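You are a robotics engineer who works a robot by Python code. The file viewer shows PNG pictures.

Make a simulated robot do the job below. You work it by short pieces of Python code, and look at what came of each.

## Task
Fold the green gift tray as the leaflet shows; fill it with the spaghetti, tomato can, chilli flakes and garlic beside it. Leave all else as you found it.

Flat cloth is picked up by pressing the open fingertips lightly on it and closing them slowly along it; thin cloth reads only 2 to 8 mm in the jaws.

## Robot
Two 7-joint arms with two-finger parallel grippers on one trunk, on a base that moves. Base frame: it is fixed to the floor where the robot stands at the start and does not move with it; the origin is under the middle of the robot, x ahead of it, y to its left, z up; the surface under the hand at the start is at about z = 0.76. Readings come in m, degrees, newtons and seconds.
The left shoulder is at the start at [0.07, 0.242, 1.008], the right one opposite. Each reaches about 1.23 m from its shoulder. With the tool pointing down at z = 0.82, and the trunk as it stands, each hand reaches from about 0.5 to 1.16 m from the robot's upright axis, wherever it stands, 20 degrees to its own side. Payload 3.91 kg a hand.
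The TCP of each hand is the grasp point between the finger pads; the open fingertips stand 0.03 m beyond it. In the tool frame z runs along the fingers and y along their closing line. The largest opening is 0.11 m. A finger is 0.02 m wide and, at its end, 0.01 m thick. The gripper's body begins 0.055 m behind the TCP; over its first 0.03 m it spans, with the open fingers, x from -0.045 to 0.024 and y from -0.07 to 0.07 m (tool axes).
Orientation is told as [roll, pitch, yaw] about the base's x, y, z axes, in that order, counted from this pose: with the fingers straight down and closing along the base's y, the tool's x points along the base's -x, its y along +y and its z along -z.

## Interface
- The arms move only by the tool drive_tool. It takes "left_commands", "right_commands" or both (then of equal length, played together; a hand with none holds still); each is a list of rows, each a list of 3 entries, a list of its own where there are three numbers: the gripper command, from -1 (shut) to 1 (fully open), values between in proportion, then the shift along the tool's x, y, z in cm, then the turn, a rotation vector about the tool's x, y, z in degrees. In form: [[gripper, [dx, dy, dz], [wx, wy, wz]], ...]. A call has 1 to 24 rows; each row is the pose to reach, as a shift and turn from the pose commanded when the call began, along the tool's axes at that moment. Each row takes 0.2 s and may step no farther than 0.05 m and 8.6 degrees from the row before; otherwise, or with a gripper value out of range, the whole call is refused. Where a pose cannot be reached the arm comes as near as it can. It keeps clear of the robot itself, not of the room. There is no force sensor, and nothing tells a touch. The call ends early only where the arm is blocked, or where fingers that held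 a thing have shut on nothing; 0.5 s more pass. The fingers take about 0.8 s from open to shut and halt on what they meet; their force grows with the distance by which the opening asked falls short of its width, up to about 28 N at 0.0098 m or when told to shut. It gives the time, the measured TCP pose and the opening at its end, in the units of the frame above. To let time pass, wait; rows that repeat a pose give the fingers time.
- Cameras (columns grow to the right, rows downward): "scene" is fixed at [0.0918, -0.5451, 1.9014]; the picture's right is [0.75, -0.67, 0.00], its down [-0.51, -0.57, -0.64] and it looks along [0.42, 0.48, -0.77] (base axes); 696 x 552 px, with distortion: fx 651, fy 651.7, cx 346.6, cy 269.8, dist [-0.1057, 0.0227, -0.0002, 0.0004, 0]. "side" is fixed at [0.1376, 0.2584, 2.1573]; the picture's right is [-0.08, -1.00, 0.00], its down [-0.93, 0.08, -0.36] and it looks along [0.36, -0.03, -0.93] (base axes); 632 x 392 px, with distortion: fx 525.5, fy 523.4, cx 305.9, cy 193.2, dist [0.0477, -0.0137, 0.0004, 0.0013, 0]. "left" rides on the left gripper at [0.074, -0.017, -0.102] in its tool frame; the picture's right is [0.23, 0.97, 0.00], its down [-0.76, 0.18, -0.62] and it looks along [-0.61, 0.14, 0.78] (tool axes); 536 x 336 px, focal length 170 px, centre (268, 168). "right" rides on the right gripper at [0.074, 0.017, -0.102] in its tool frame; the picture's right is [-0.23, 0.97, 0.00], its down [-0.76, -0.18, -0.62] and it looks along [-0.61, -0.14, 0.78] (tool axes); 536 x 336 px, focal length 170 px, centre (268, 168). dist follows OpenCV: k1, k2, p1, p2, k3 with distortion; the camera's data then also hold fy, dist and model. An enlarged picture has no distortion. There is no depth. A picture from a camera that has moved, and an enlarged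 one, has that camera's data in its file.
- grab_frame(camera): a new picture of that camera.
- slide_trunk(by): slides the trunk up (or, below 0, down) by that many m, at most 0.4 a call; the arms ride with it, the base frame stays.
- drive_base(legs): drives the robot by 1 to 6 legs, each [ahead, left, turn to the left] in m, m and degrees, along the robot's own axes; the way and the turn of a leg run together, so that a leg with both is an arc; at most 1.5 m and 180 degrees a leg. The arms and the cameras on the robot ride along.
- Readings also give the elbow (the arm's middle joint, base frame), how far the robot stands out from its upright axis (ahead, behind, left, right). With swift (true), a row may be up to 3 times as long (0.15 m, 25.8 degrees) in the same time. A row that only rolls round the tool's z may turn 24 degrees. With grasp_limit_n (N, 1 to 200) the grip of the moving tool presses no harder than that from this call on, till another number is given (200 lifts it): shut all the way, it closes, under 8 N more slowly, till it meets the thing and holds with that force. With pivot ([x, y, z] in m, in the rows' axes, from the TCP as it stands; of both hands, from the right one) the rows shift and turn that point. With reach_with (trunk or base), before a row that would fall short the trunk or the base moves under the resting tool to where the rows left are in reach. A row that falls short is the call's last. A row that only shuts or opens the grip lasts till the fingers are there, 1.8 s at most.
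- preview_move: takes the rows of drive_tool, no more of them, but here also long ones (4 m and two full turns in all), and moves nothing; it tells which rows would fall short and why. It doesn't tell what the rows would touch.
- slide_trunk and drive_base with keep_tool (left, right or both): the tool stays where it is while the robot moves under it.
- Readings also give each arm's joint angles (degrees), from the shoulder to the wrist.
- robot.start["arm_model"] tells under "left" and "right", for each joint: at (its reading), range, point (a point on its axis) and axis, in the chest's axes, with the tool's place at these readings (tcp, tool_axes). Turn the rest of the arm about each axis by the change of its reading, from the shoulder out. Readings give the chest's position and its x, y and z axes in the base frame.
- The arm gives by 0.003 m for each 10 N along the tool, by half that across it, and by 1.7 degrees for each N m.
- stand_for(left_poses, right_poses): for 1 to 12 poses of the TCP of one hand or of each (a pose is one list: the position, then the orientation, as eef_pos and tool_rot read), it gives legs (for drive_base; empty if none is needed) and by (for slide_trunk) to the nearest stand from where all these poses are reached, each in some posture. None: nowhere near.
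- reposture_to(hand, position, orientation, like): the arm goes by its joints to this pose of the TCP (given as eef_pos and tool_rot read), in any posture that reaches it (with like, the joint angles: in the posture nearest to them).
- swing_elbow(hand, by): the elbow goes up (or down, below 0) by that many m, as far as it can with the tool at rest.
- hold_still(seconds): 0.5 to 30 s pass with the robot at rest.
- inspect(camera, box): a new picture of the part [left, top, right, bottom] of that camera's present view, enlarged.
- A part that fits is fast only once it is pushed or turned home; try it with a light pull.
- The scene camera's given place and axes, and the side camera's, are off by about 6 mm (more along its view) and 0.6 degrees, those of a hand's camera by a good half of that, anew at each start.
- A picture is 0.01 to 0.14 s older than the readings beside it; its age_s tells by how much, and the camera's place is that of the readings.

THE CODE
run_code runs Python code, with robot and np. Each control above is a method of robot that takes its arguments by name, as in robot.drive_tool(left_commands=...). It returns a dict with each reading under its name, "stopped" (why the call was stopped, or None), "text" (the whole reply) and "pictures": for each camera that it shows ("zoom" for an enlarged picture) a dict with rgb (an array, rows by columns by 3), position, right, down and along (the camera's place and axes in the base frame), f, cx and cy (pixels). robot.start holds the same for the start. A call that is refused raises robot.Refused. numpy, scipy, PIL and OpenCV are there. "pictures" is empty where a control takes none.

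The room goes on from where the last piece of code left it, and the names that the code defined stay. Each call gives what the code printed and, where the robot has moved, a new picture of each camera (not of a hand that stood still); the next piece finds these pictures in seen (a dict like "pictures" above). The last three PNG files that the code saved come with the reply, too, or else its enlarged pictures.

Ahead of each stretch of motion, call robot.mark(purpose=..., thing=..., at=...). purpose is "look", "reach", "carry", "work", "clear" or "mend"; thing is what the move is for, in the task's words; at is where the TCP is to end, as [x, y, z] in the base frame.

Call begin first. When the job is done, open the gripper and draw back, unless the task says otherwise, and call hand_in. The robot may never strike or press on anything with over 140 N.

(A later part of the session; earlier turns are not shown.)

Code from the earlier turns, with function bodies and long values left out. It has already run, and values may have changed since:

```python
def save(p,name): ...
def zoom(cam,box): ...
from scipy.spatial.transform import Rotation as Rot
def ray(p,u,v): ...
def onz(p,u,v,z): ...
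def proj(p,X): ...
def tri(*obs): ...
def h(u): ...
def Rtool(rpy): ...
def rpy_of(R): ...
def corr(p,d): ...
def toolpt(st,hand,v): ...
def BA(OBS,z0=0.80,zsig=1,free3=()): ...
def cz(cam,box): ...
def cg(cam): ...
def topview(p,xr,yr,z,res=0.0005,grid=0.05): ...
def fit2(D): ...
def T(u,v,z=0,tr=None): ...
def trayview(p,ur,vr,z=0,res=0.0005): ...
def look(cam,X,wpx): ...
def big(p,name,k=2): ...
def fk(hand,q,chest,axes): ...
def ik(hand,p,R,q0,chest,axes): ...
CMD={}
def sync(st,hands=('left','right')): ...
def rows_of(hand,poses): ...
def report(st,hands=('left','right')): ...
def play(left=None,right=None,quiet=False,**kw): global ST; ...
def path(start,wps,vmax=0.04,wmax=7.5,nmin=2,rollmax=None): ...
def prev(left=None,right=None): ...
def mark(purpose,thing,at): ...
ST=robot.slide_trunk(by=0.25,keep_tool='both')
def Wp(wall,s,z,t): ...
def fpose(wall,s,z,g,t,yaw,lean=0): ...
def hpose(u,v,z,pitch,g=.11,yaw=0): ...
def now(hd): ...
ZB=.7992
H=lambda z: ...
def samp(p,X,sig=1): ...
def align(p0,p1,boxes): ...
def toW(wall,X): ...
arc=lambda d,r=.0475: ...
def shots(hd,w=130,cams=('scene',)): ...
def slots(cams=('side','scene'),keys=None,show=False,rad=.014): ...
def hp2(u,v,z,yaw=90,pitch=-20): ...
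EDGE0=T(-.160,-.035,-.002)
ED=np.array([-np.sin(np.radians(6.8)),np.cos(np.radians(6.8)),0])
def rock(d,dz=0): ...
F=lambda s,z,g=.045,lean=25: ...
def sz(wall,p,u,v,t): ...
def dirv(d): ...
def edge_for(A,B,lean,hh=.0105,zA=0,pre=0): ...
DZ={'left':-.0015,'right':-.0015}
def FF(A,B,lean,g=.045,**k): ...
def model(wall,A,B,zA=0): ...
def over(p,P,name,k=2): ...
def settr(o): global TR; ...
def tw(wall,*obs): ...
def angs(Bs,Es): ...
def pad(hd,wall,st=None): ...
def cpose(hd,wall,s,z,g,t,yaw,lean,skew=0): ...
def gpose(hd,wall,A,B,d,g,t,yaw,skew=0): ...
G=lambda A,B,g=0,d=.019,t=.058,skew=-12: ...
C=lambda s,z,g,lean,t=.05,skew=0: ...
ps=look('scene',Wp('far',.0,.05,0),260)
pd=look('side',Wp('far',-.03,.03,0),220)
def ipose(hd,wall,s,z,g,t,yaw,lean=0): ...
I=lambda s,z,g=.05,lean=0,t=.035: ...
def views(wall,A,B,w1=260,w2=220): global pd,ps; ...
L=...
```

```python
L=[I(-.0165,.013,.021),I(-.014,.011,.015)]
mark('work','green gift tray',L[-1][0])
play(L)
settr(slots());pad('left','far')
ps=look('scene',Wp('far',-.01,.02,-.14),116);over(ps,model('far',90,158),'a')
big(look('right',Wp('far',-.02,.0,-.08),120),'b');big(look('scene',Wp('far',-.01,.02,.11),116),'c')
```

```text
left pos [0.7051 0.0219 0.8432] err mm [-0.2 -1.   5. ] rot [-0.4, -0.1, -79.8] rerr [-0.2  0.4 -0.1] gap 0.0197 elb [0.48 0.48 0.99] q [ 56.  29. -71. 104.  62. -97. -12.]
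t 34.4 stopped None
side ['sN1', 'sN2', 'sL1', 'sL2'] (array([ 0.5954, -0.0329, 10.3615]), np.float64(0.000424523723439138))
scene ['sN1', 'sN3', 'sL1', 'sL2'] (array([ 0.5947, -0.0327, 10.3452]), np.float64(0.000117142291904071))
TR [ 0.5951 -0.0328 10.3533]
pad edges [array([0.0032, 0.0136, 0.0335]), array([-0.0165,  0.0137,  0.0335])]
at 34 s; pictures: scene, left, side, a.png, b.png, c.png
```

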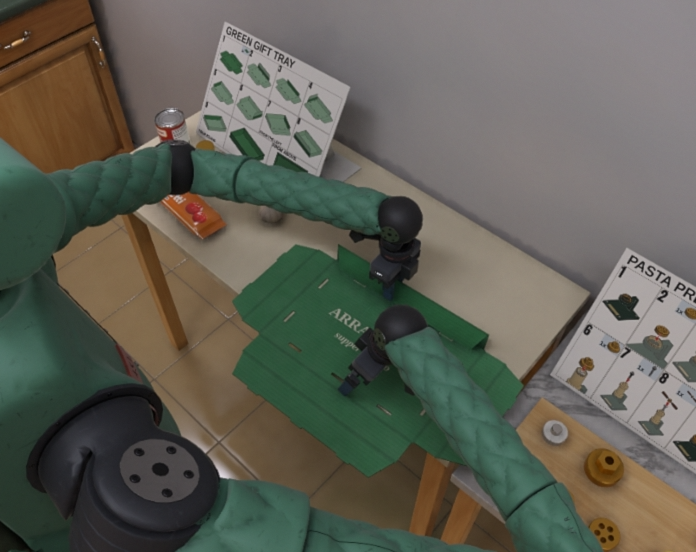

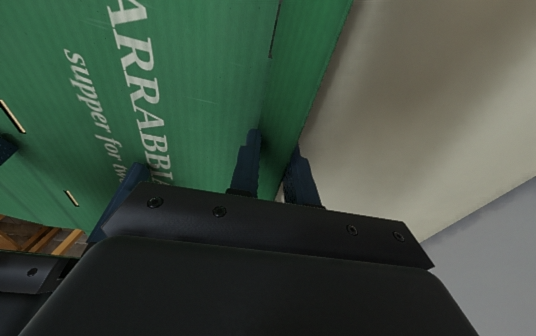

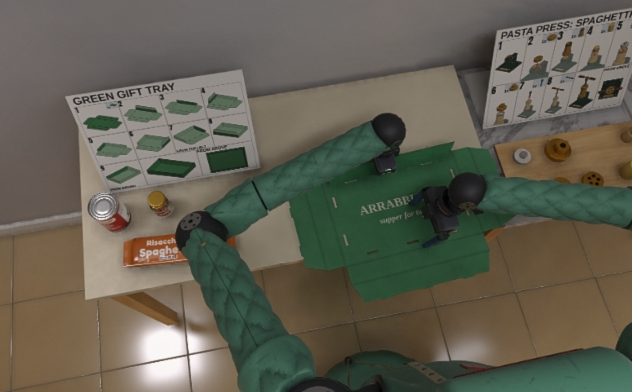

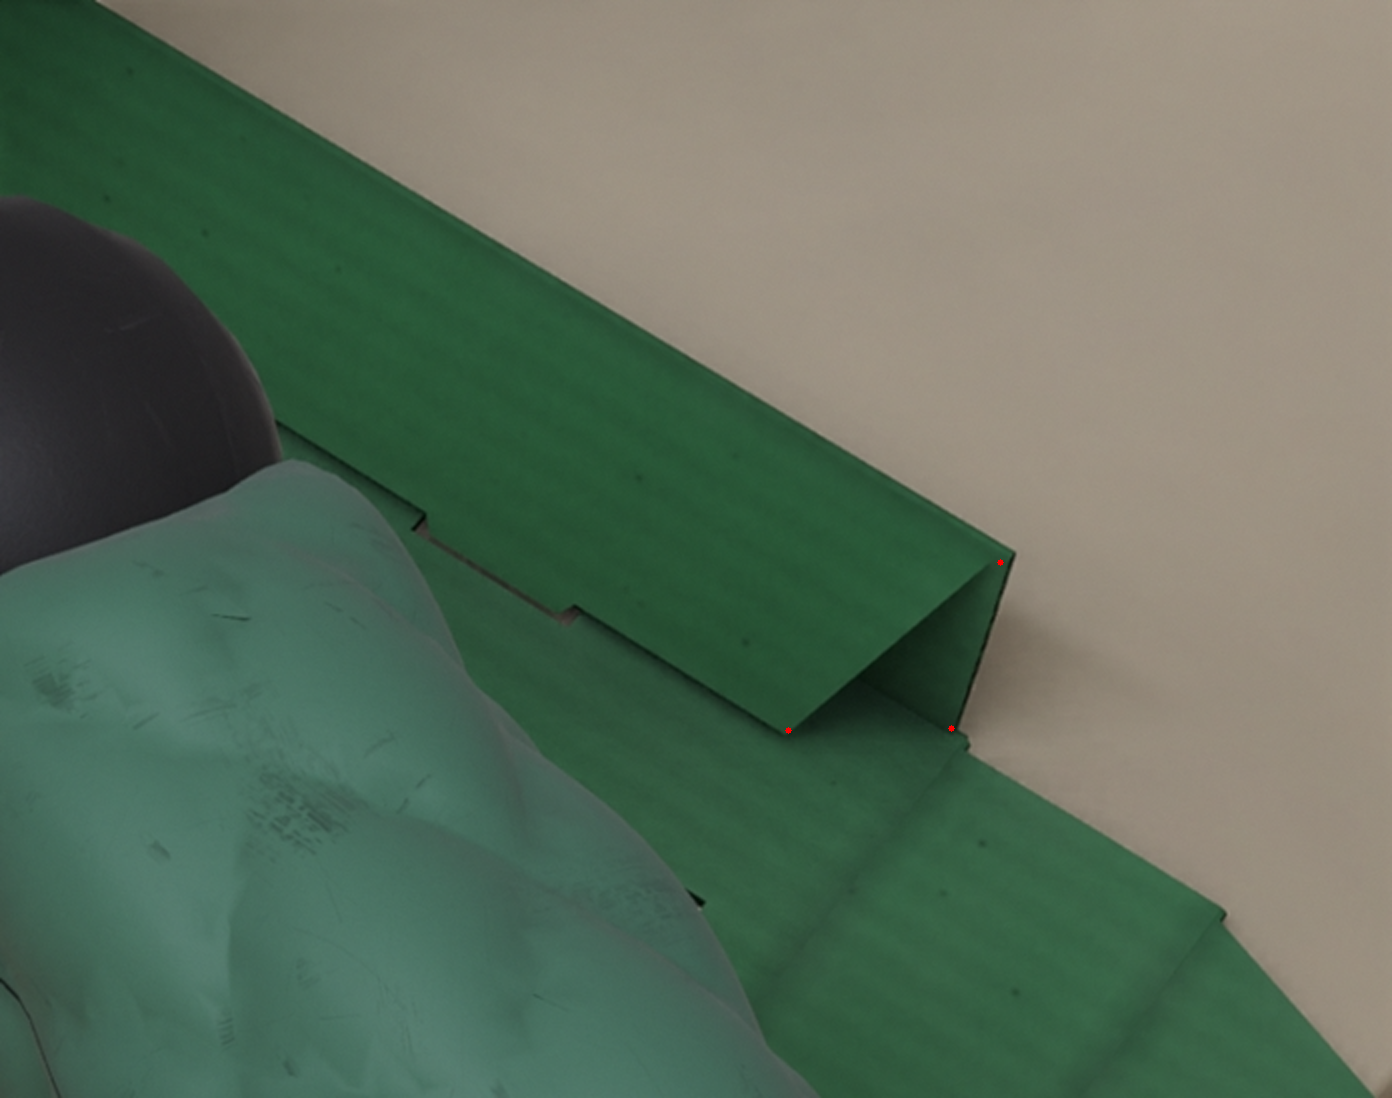

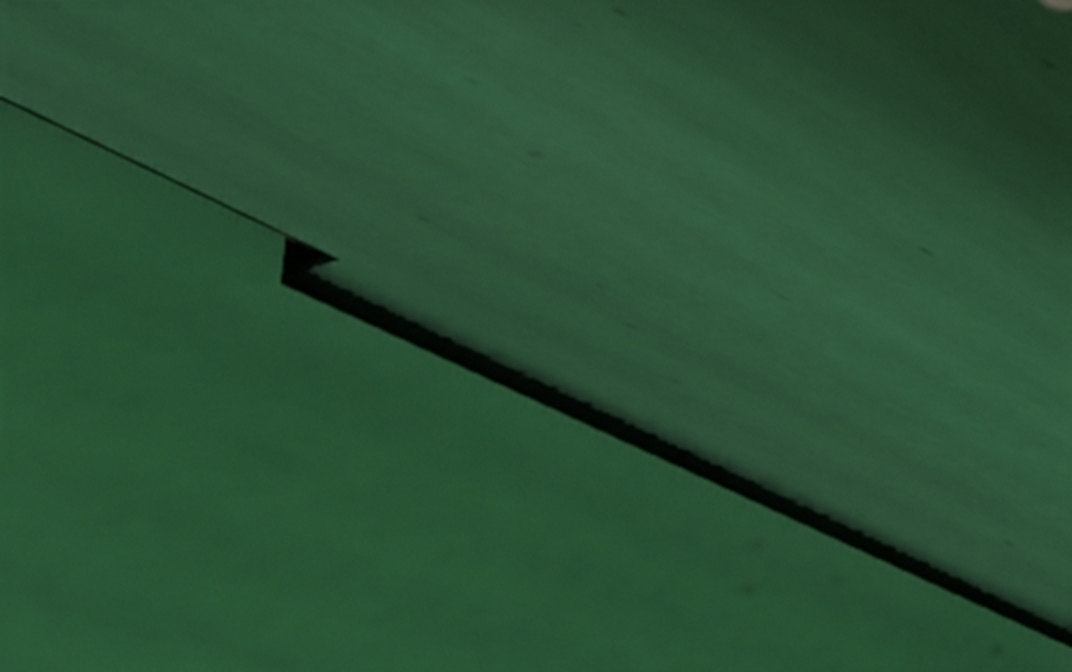

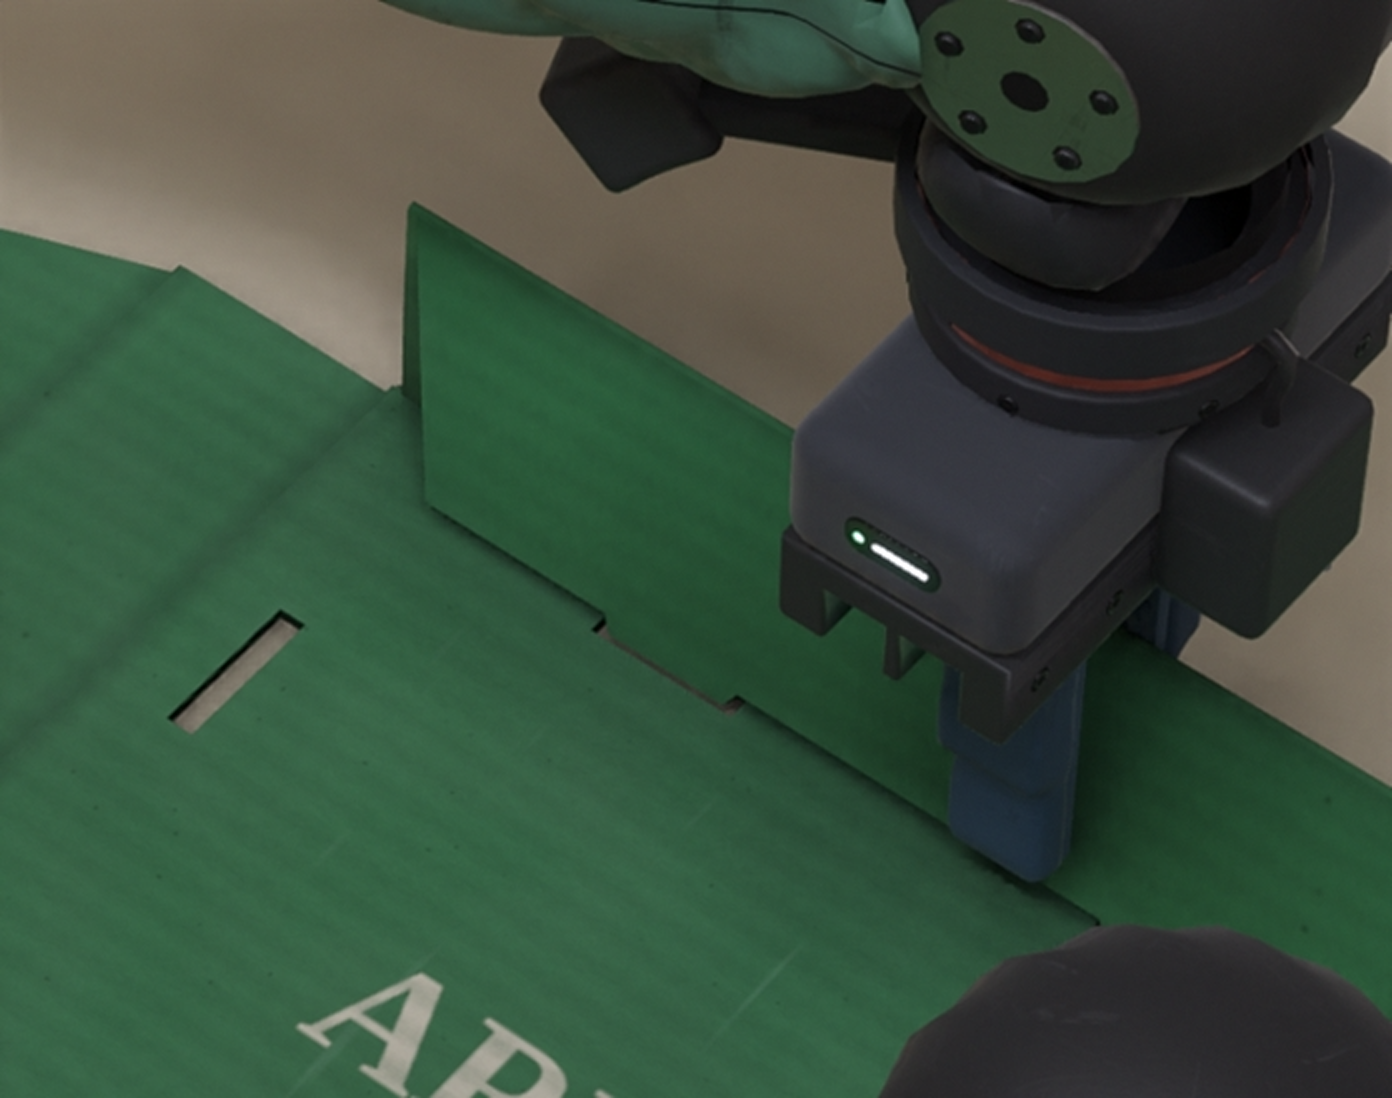

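```python
L=[I(-.0135,.010,.010)]
mark('work','green gift tray',L[-1][0])
play(L);pad('left','far')
ps=look('scene',Wp('far',-.01,.02,-.14),116);over(ps,model('far',90,158),'a')
L=[I(-.0225,.012,.031)]
mark('clear','green gift tray',L[-1][0])
play(L);pad('left','far')
ps=look('scene',Wp('far',-.01,.02,-.14),116);over(ps,model('far',90,158),'b')
big(look('right',Wp('far',-.02,.0,-.08),120),'c')
```

```text
left pos [0.7048 0.0218 0.8432] err mm [ 1.4 -0.8  6. ] rot [-0.5, -0.1, -79.7] rerr [-0.2  0.5 -0.1] gap 0.0173 elb [0.48 0.48 0.99] q [ 56.  29. -71. 104.  62. -97. -12.]
t 34.9 stopped None
pad edges [array([0.0016, 0.0136, 0.0335]), array([-0.0157,  0.0138,  0.0335])]
left pos [0.7031 0.0219 0.841 ] err mm [-1.8 -1.   1.8] rot [0.2, 0.0, -79.9] rerr [ 0.  -0.2 -0.3] gap 0.0313 elb [0.48 0.47 0.99] q [ 56.  29. -72. 104.  61. -97. -11.]
t 35.8 stopped None
pad edges [array([0.0077, 0.0109, 0.034 ]), array([-0.0236,  0.0108,  0.0341])]
at 36 s; pictures: scene, left, side, a.png, b.png, c.png
```

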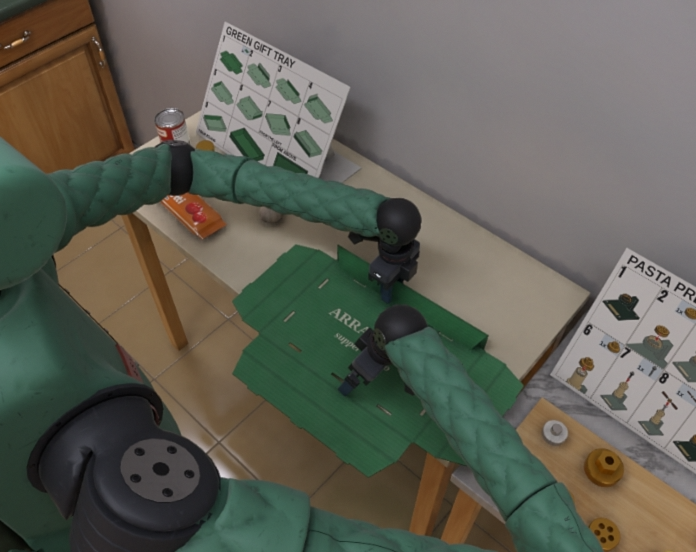

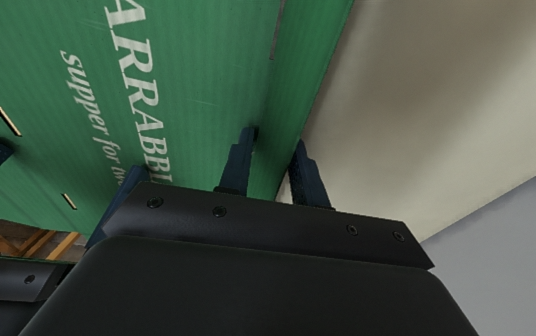

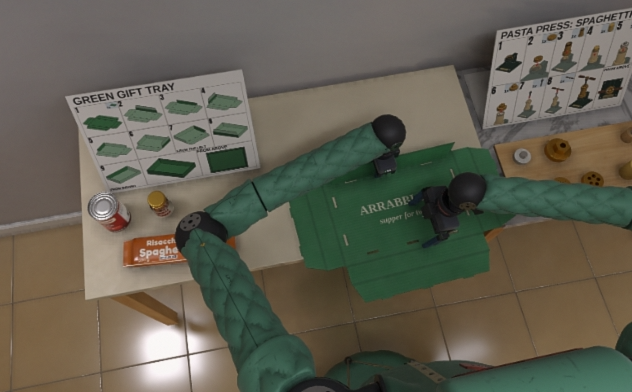

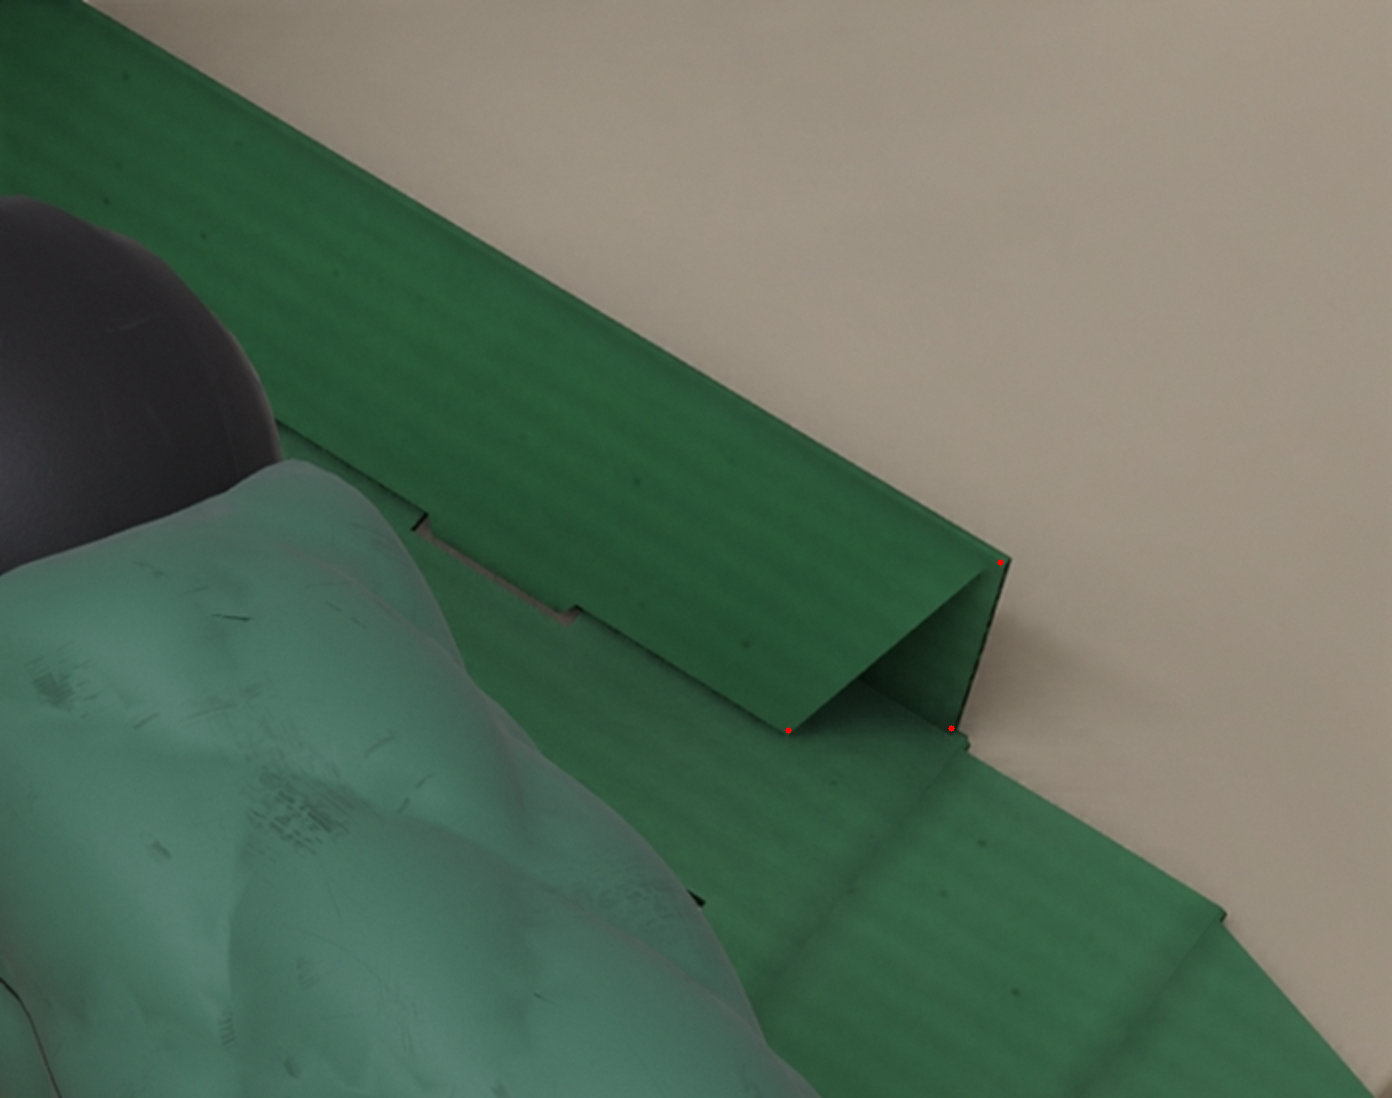

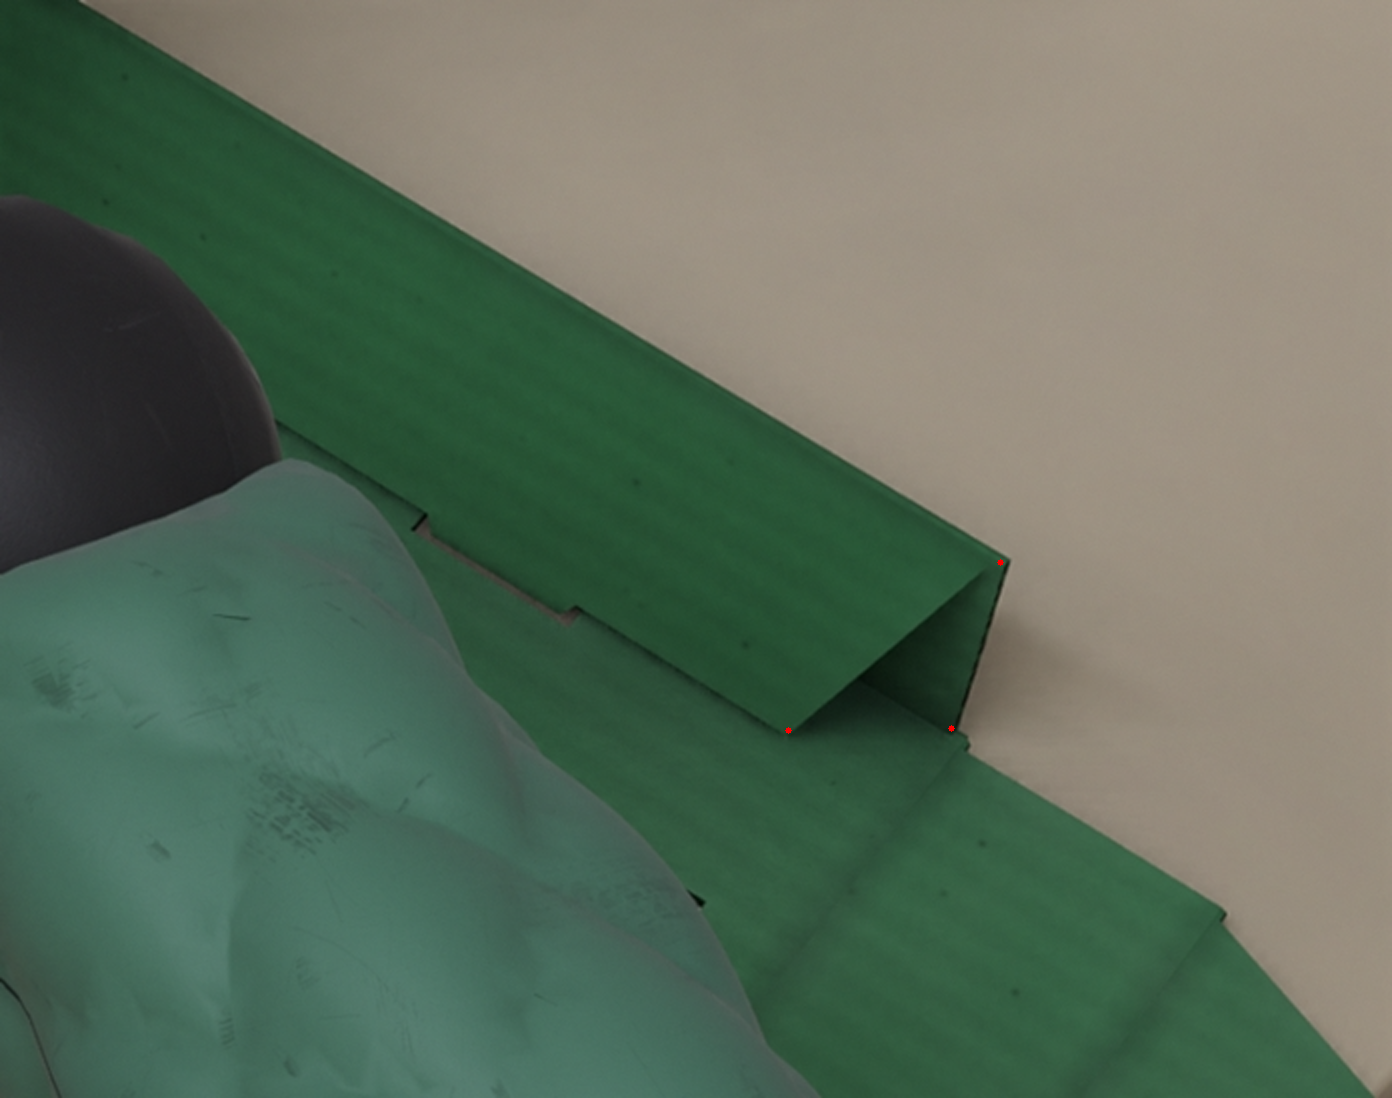

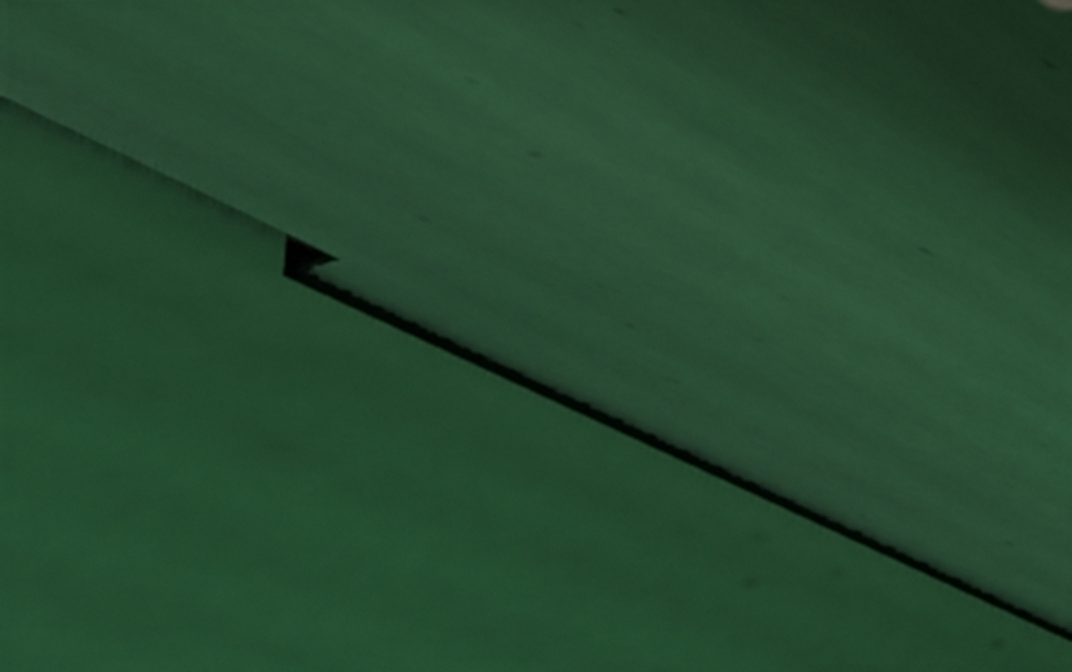

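```python
F=lambda s,z,g=.045,lean=25,t=.084: fpose('left',s,z,g,t,0,lean)
mid=(T(.09,.18,.115),Rot.from_rotvec(Rot.from_matrix(F(0,0)[1]@CMD['left'][1].T).as_rotvec()*.5).as_matrix()@CMD['left'][1],.045)
L=path(CMD['left'],[I(-.028,.062,.045),mid,F(.108,.035),F(.111,.008)])+[F(.110,.004),F(.109,.0035),F(.108,.0035)]
R_=[rock(-1)]*(len(L)-6)+[rock(x) for x in (-.5,1,2.6,4.2,5.5,6.1)]
prev(L,R_);print(len(L))
mark('reach','green gift tray',L[-1][0])
play(L,R_)
ps=look('scene',Wp('left',.06,0,0),200);big(ps,'a');pq=cg('left');big(pq,'b');pad('left','left')
```

```text
every row is in reach
23
left pos [0.6236 0.2695 0.8411] err mm [-1.9  1.6  1.7] rot [-24.9, 0.2, 10.1] rerr [ 0.1  0.2 -0.3] gap 0.0449 elb [0.24 0.69 1.  ] q [ 28.  58. -44. 119.  74. -73.  55.]
right pos [ 0.5335 -0.0819  0.8356] err mm [-0.4  1.3  6.2] rot [-5.9, -19.7, 100.6] rerr [-0.1  0.5  0.2] gap 0.1092 elb [ 0.39 -0.63  1.06] q [ 59.  50. -86. 129.  63. -66. -21.]
t 40.8 stopped None
pad edges [array([0.1093, 0.005 , 0.0829]), array([0.0686, 0.0239, 0.0827])]
at 41 s; pictures: scene, right, left, side, a.png, b.png
```

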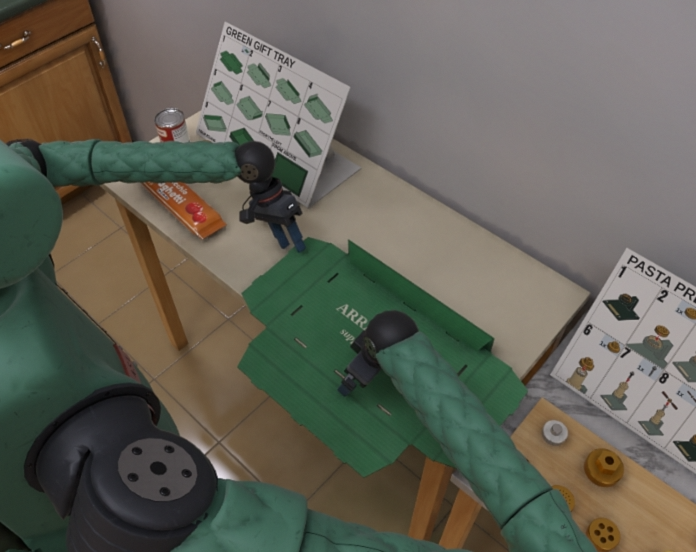

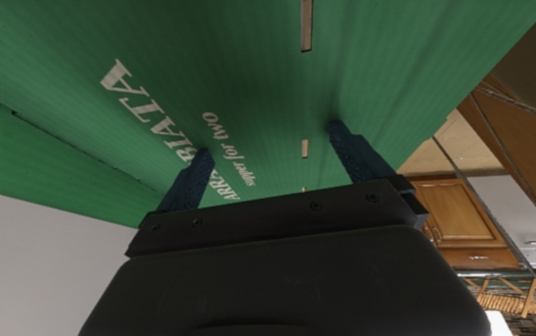

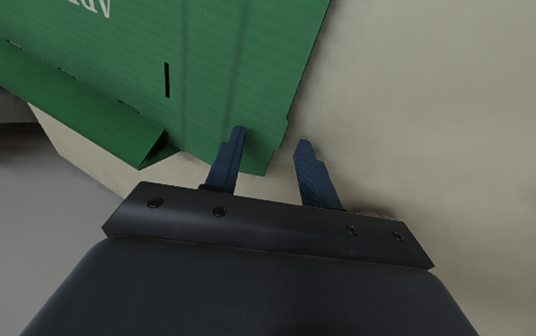

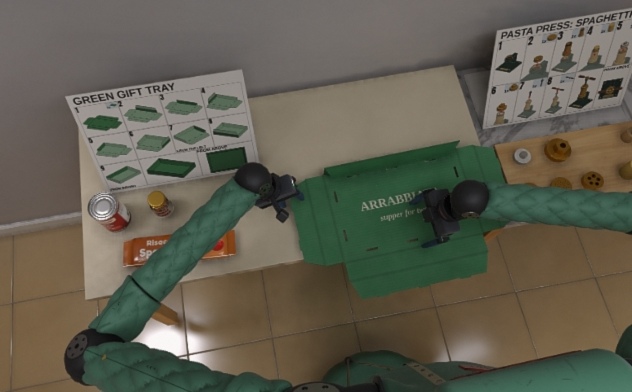

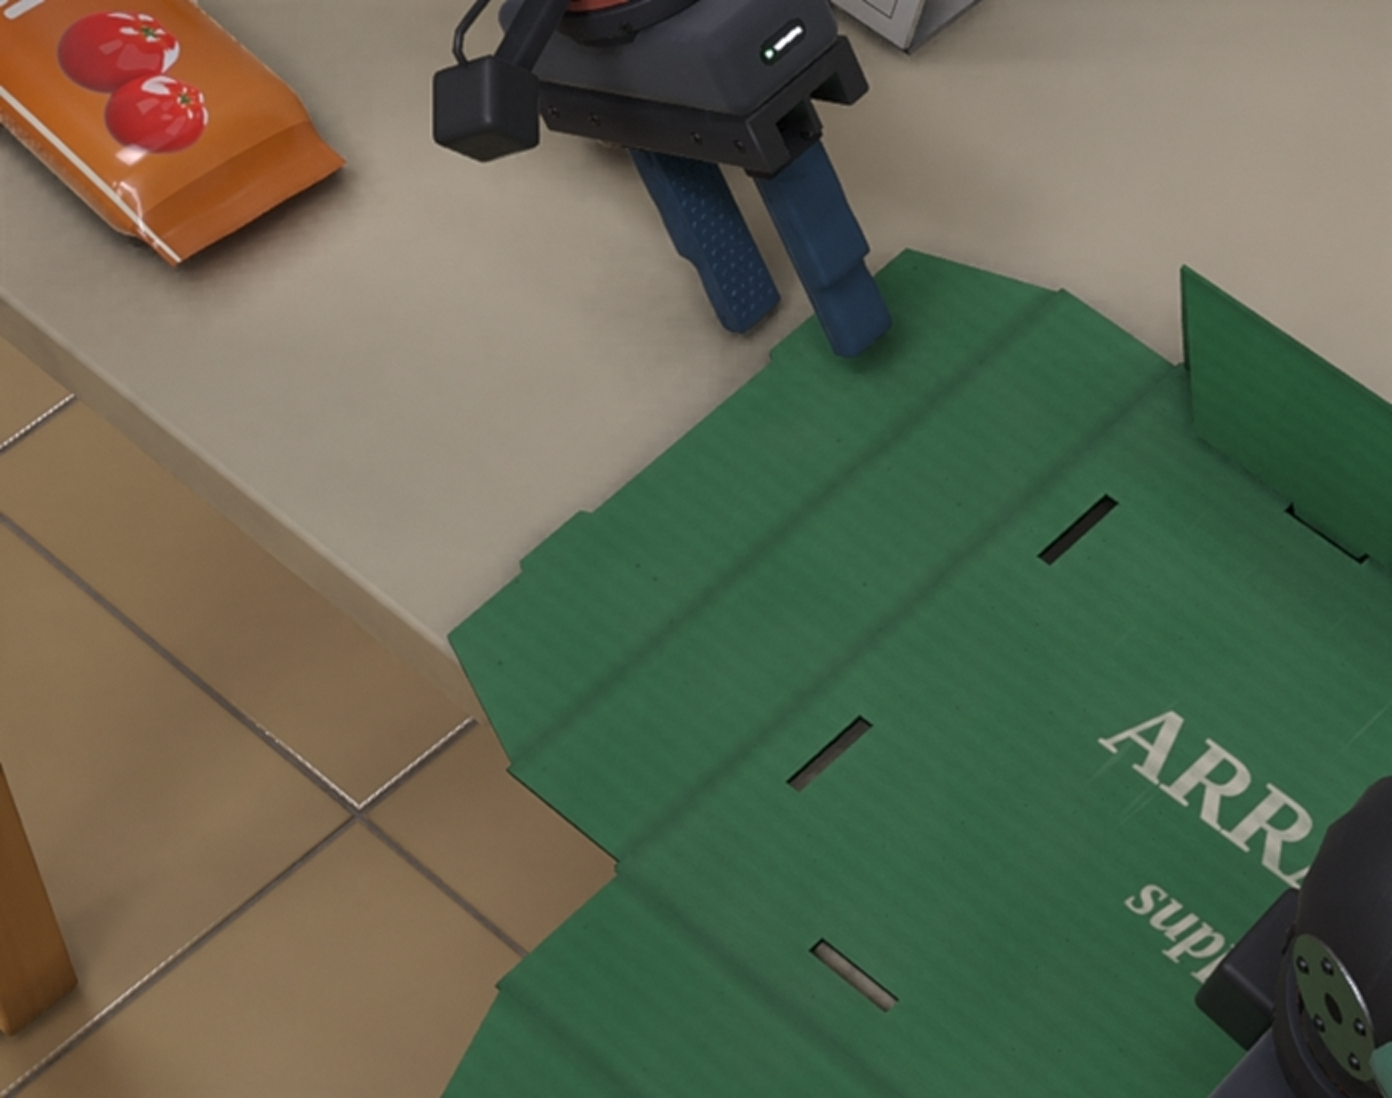

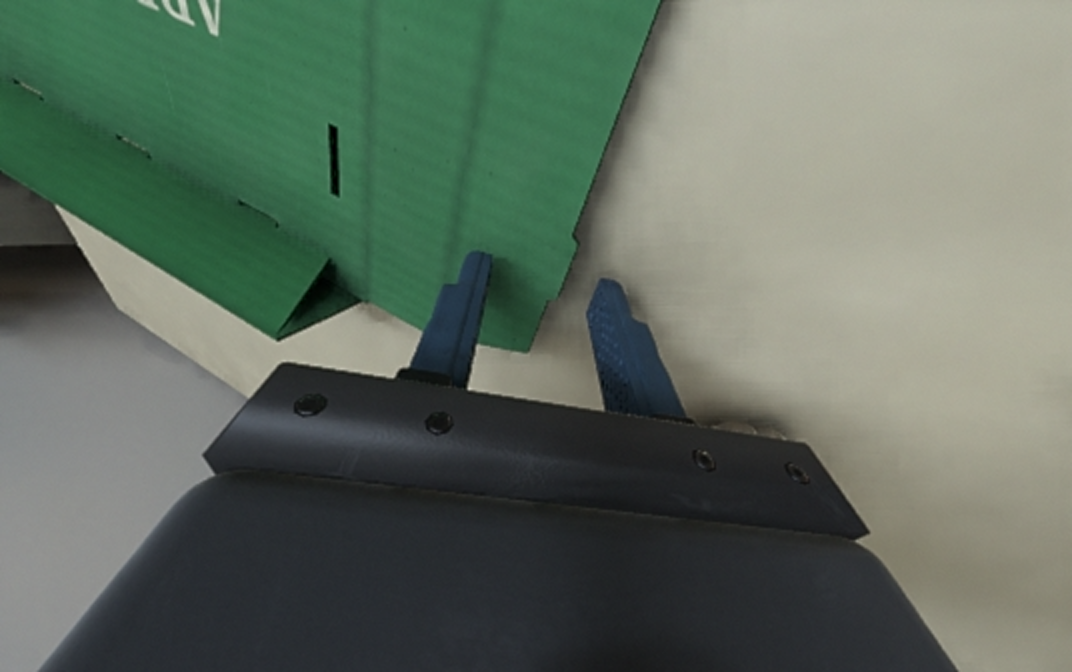

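```python
print(tw('left',(ps,907,249),(pq,529,352)),tw('left',(ps,770,353),(pq,579,243)),tw('left',(ps,1078,529),(pq,334,160)),tw('left',(ps,1177,366),(pq,364,301)))
print(sz('left',ps,448,636,-.102),toW('left',onz(ps,h(448),h(636),ZB-.001)),toW('left',onz(ps,h(829),h(752),ZB+.004)))
pd=look('side',T(0,.03),270);big(pd,'a')
```

```text
[0.0888 0.0056 0.13  ] [0.0949 0.0061 0.0658] [-0.0324  0.0105  0.0704] [-0.0163  0.0138  0.1422]
[0.0616 0.0593] [ 0.1001 -0.001  -0.0739] [-0.0243  0.004  -0.0362]
at 41 s; pictures: a.png
```

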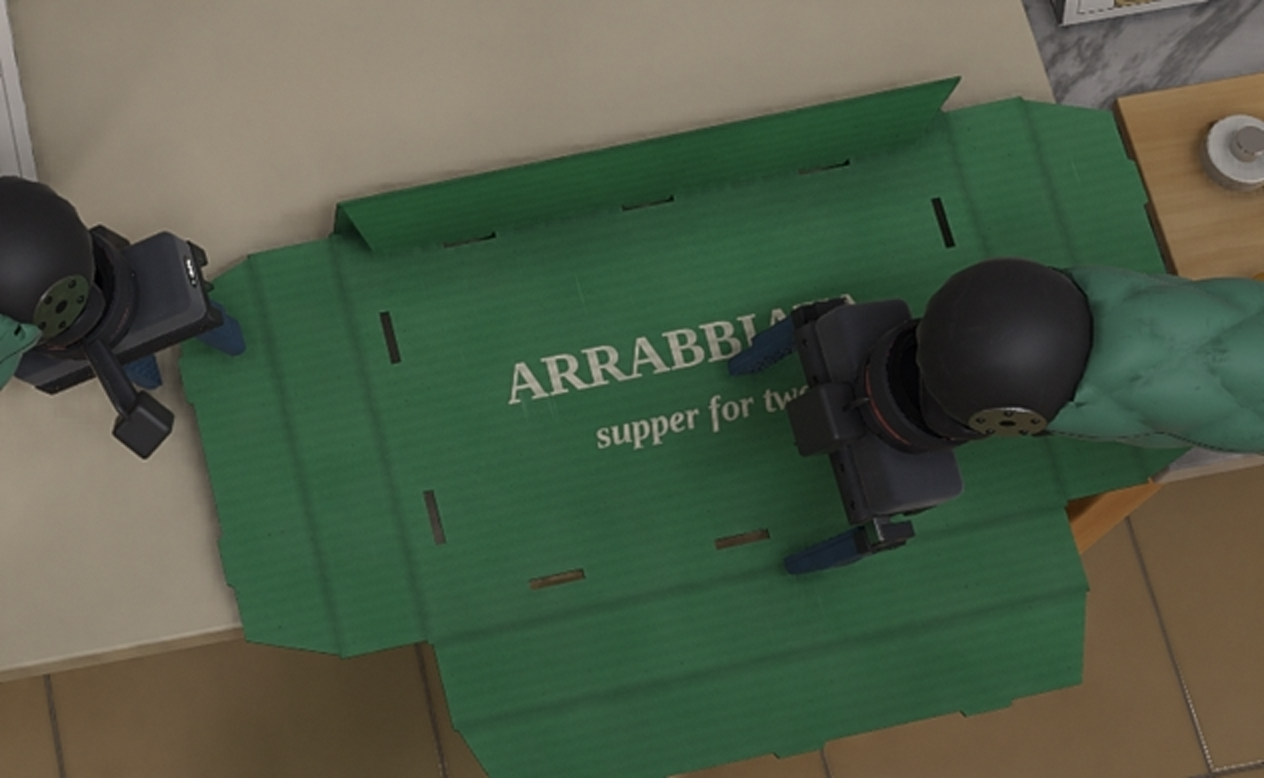

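```python
for n,a_,b_ in (('sL1',(1078,529),(390,337)),('sL2',(829,752),(434,517)),('sN1',(853,975),(557,579)),('FL',(1180,366),(333,235)),('Bfar',(1062,289),(248,255)),('Bnear',(508,770),(343,657)),('Enear',(448,636),(246,640)),('tab',(770,353),(186,400))):
    print(n,tw('left',(ps,*a_),(pd,*b_)))
print(tw('left',(pd,186,400),(pq,579,243)),tw('left',(pd,390,337),(pq,334,160)))
big(look('right',CMD['right'][0]+CMD['right'][1]@[0,0,.03],200),'a')
big(look('left',CMD['left'][0]+CMD['left'][1]@[0,0,.03],130),'b')
```

```text
sL1 [-0.0283  0.0048  0.0723]
sL2 [-0.0232  0.0033 -0.0401]
sN1 [-0.081   0.0017 -0.0938]
FL [-0.0125  0.007   0.1432]
Bfar [0.0396 0.0054 0.1452]
Bnear [ 0.0489  0.0022 -0.1054]
Enear [ 0.0991  0.002  -0.0812]
tab [0.0975 0.0032 0.0662]
[0.1011 0.0295 0.0522] [-0.0252  0.015   0.0652]
at 41 s; pictures: a.png, b.png
```

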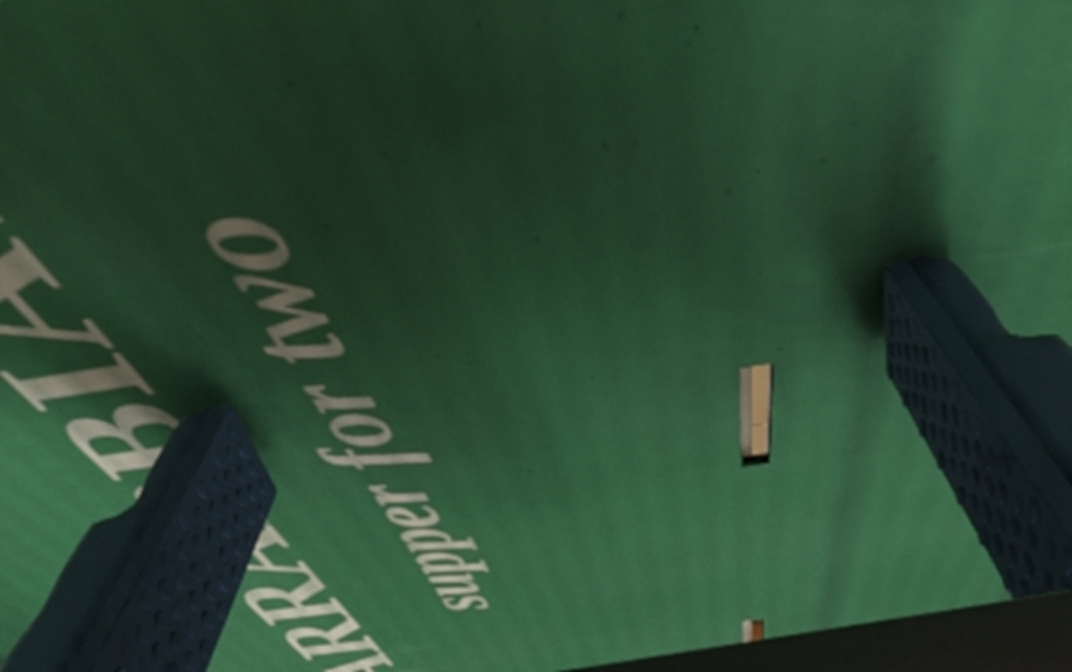

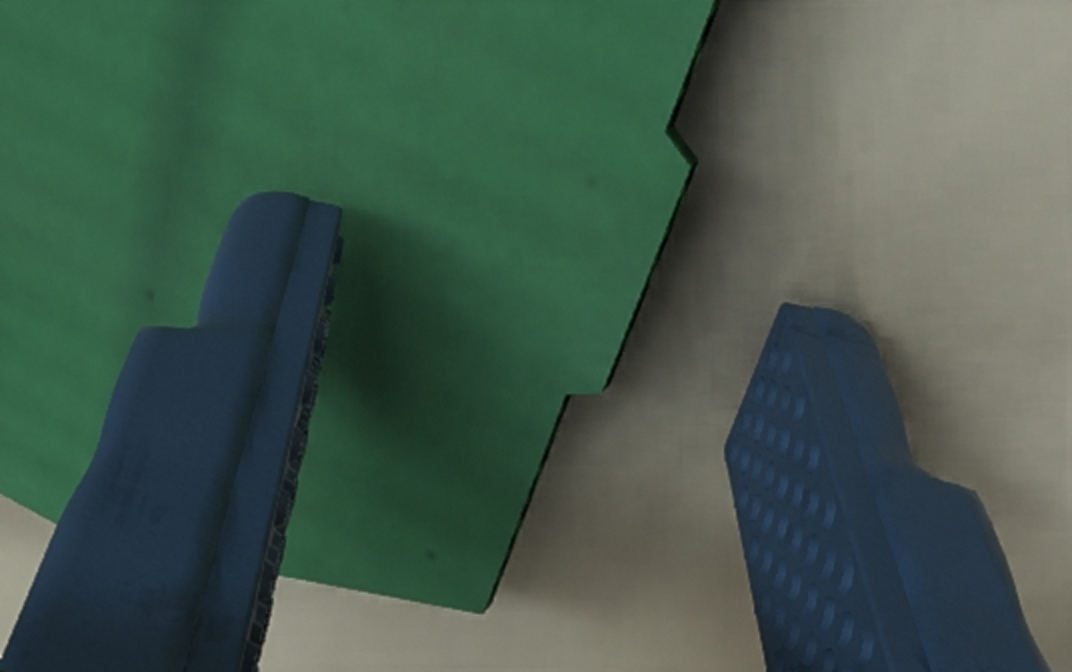

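```python
ps=look('scene',T(0,0),330);big(ps,'a');pd=look('side',T(0,0),290);big(pd,'b')
pad('right','near')
```

```text
pad edges [array([-0.0035,  0.004 , -0.025 ]), array([-0.1122,  0.0145, -0.0283])]
at 41 s; pictures: a.png, b.png
```

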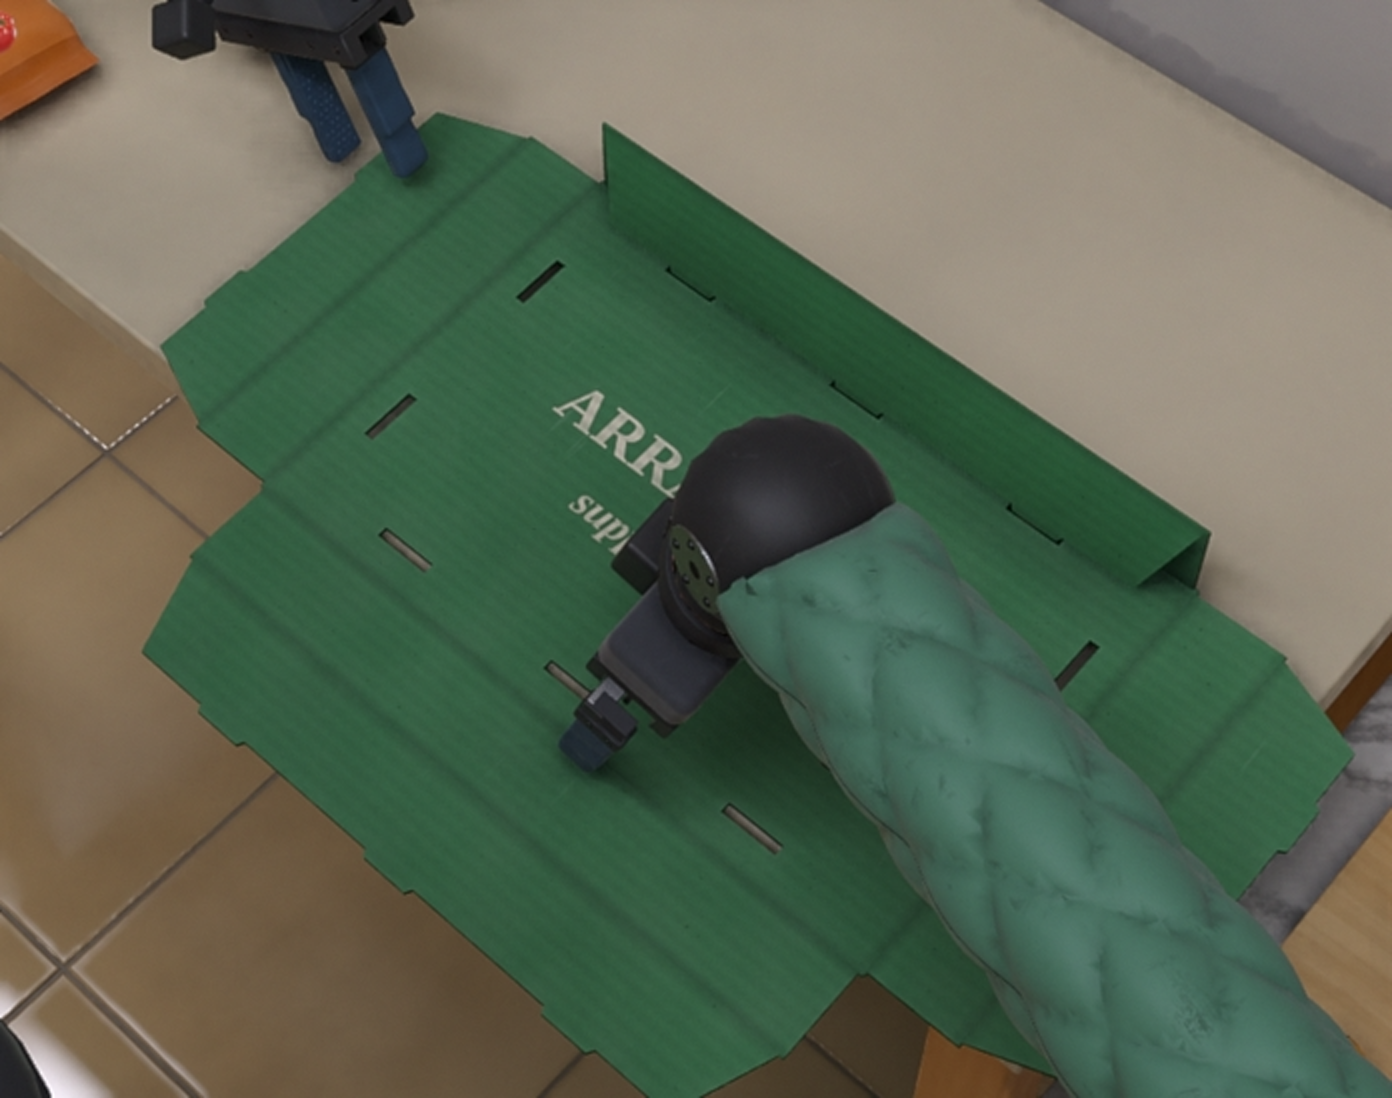

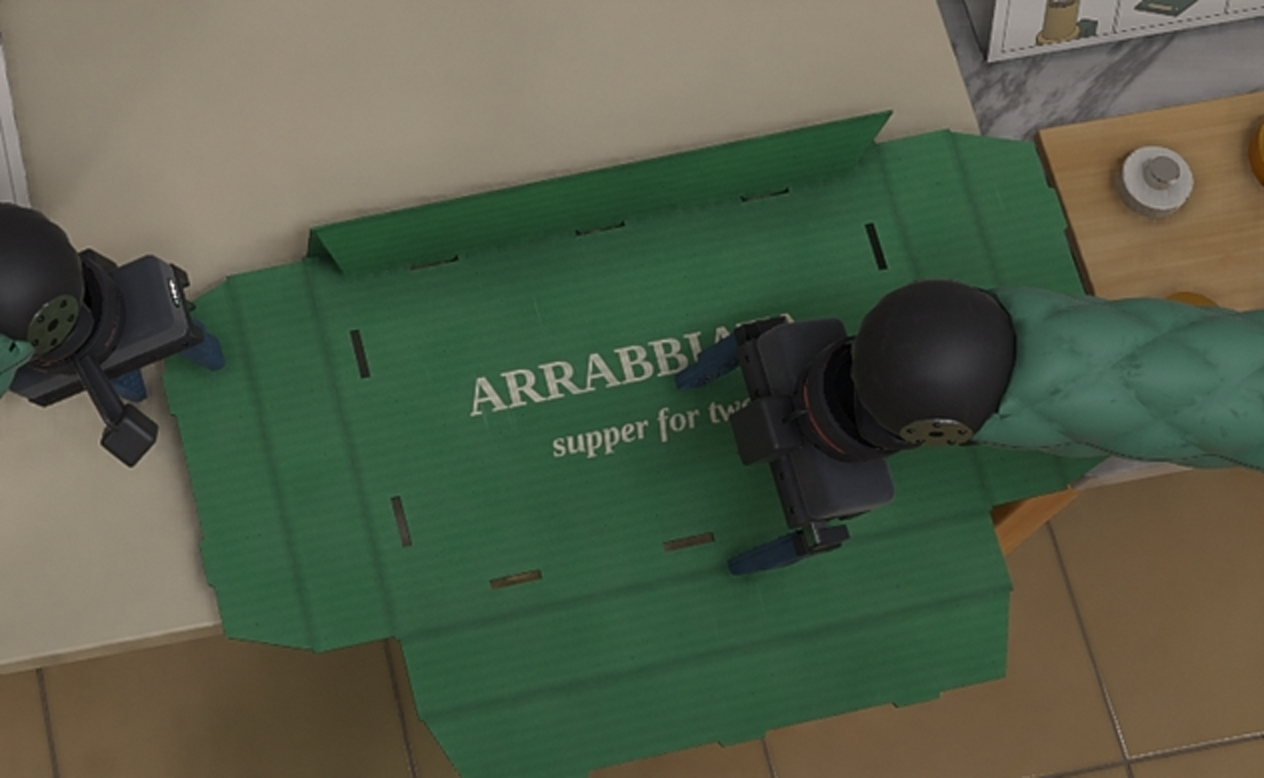

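```python
D={}
for n,a_,b_ in (('sL1',(541,282),(360,354)),('sL2',(391,416),(402,521)),('sN1',(406,550),(516,578)),('RBfar',(1284,658),(947,130)),('REfar',(1353,752),(1034,143)),('NR',(864,974),(992,510)),('NL',(263,483),(399,637)),('NBr',(781,1056),(1012,589)),('NBl',(191,555),(420,718)),('FR',(1198,594),(877,142))):
    X,e=tri((ps,h(a_[0]),h(a_[1])),(pd,h(b_[0]),h(b_[1])));D[n]=X;print(n,X-[0,0,ZB],e,'from edge',np.cross(X-EDGE0,ED)[2])
print(fit2(D))
R=Rtool(ST['right_tool_rot'])
for y in (.055,.065): X=now('right')[0]+R@[.0095,y,.03];print(X,np.cross(X-EDGE0,ED)[2])
```

```text
sL1 [0.6369 0.139  0.0046] [0.0042, 0.0042] from edge 0.1573554651568561
sL2 [0.5254 0.1234 0.0041] [0.004, 0.004] from edge 0.04478336031543209
sN1 [0.4837 0.0573 0.0019] [0.0027, 0.0027] from edge -0.00446543952940099
RBfar [ 0.7613 -0.2607  0.0011] [0.0018, 0.0018] from edge 0.2335238532920142
REfar [ 0.7454 -0.3142  0.0046] [0.0026, 0.0026] from edge 0.21136544798773513
NR [ 0.5028 -0.2422 -0.0017] [0.0011, 0.0011] from edge -0.020953240771543587
NL [0.4527 0.1325 0.0049] [0.0039, 0.0039] from edge -0.02632175324768759
NBr [ 0.4515 -0.245  -0.0028] [0.0019, 0.0019] from edge -0.0722018318139938
NBl [0.4033 0.1244 0.0003] [0.0036, 0.0036] from edge -0.07634704745200854
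FR [ 0.7548 -0.212   0.0049] [0.0012, 0.0012] from edge 0.23287733102798217
(array([ 0.6033, -0.0374,  7.6443]), np.float64(0.001701130927055372))
[ 0.4804 -0.0877  0.8009] -0.024888221473269564
[ 0.4706 -0.0892  0.7999] -0.03483634527515363
at 41 s; pictures: none, as the robot has not moved
```

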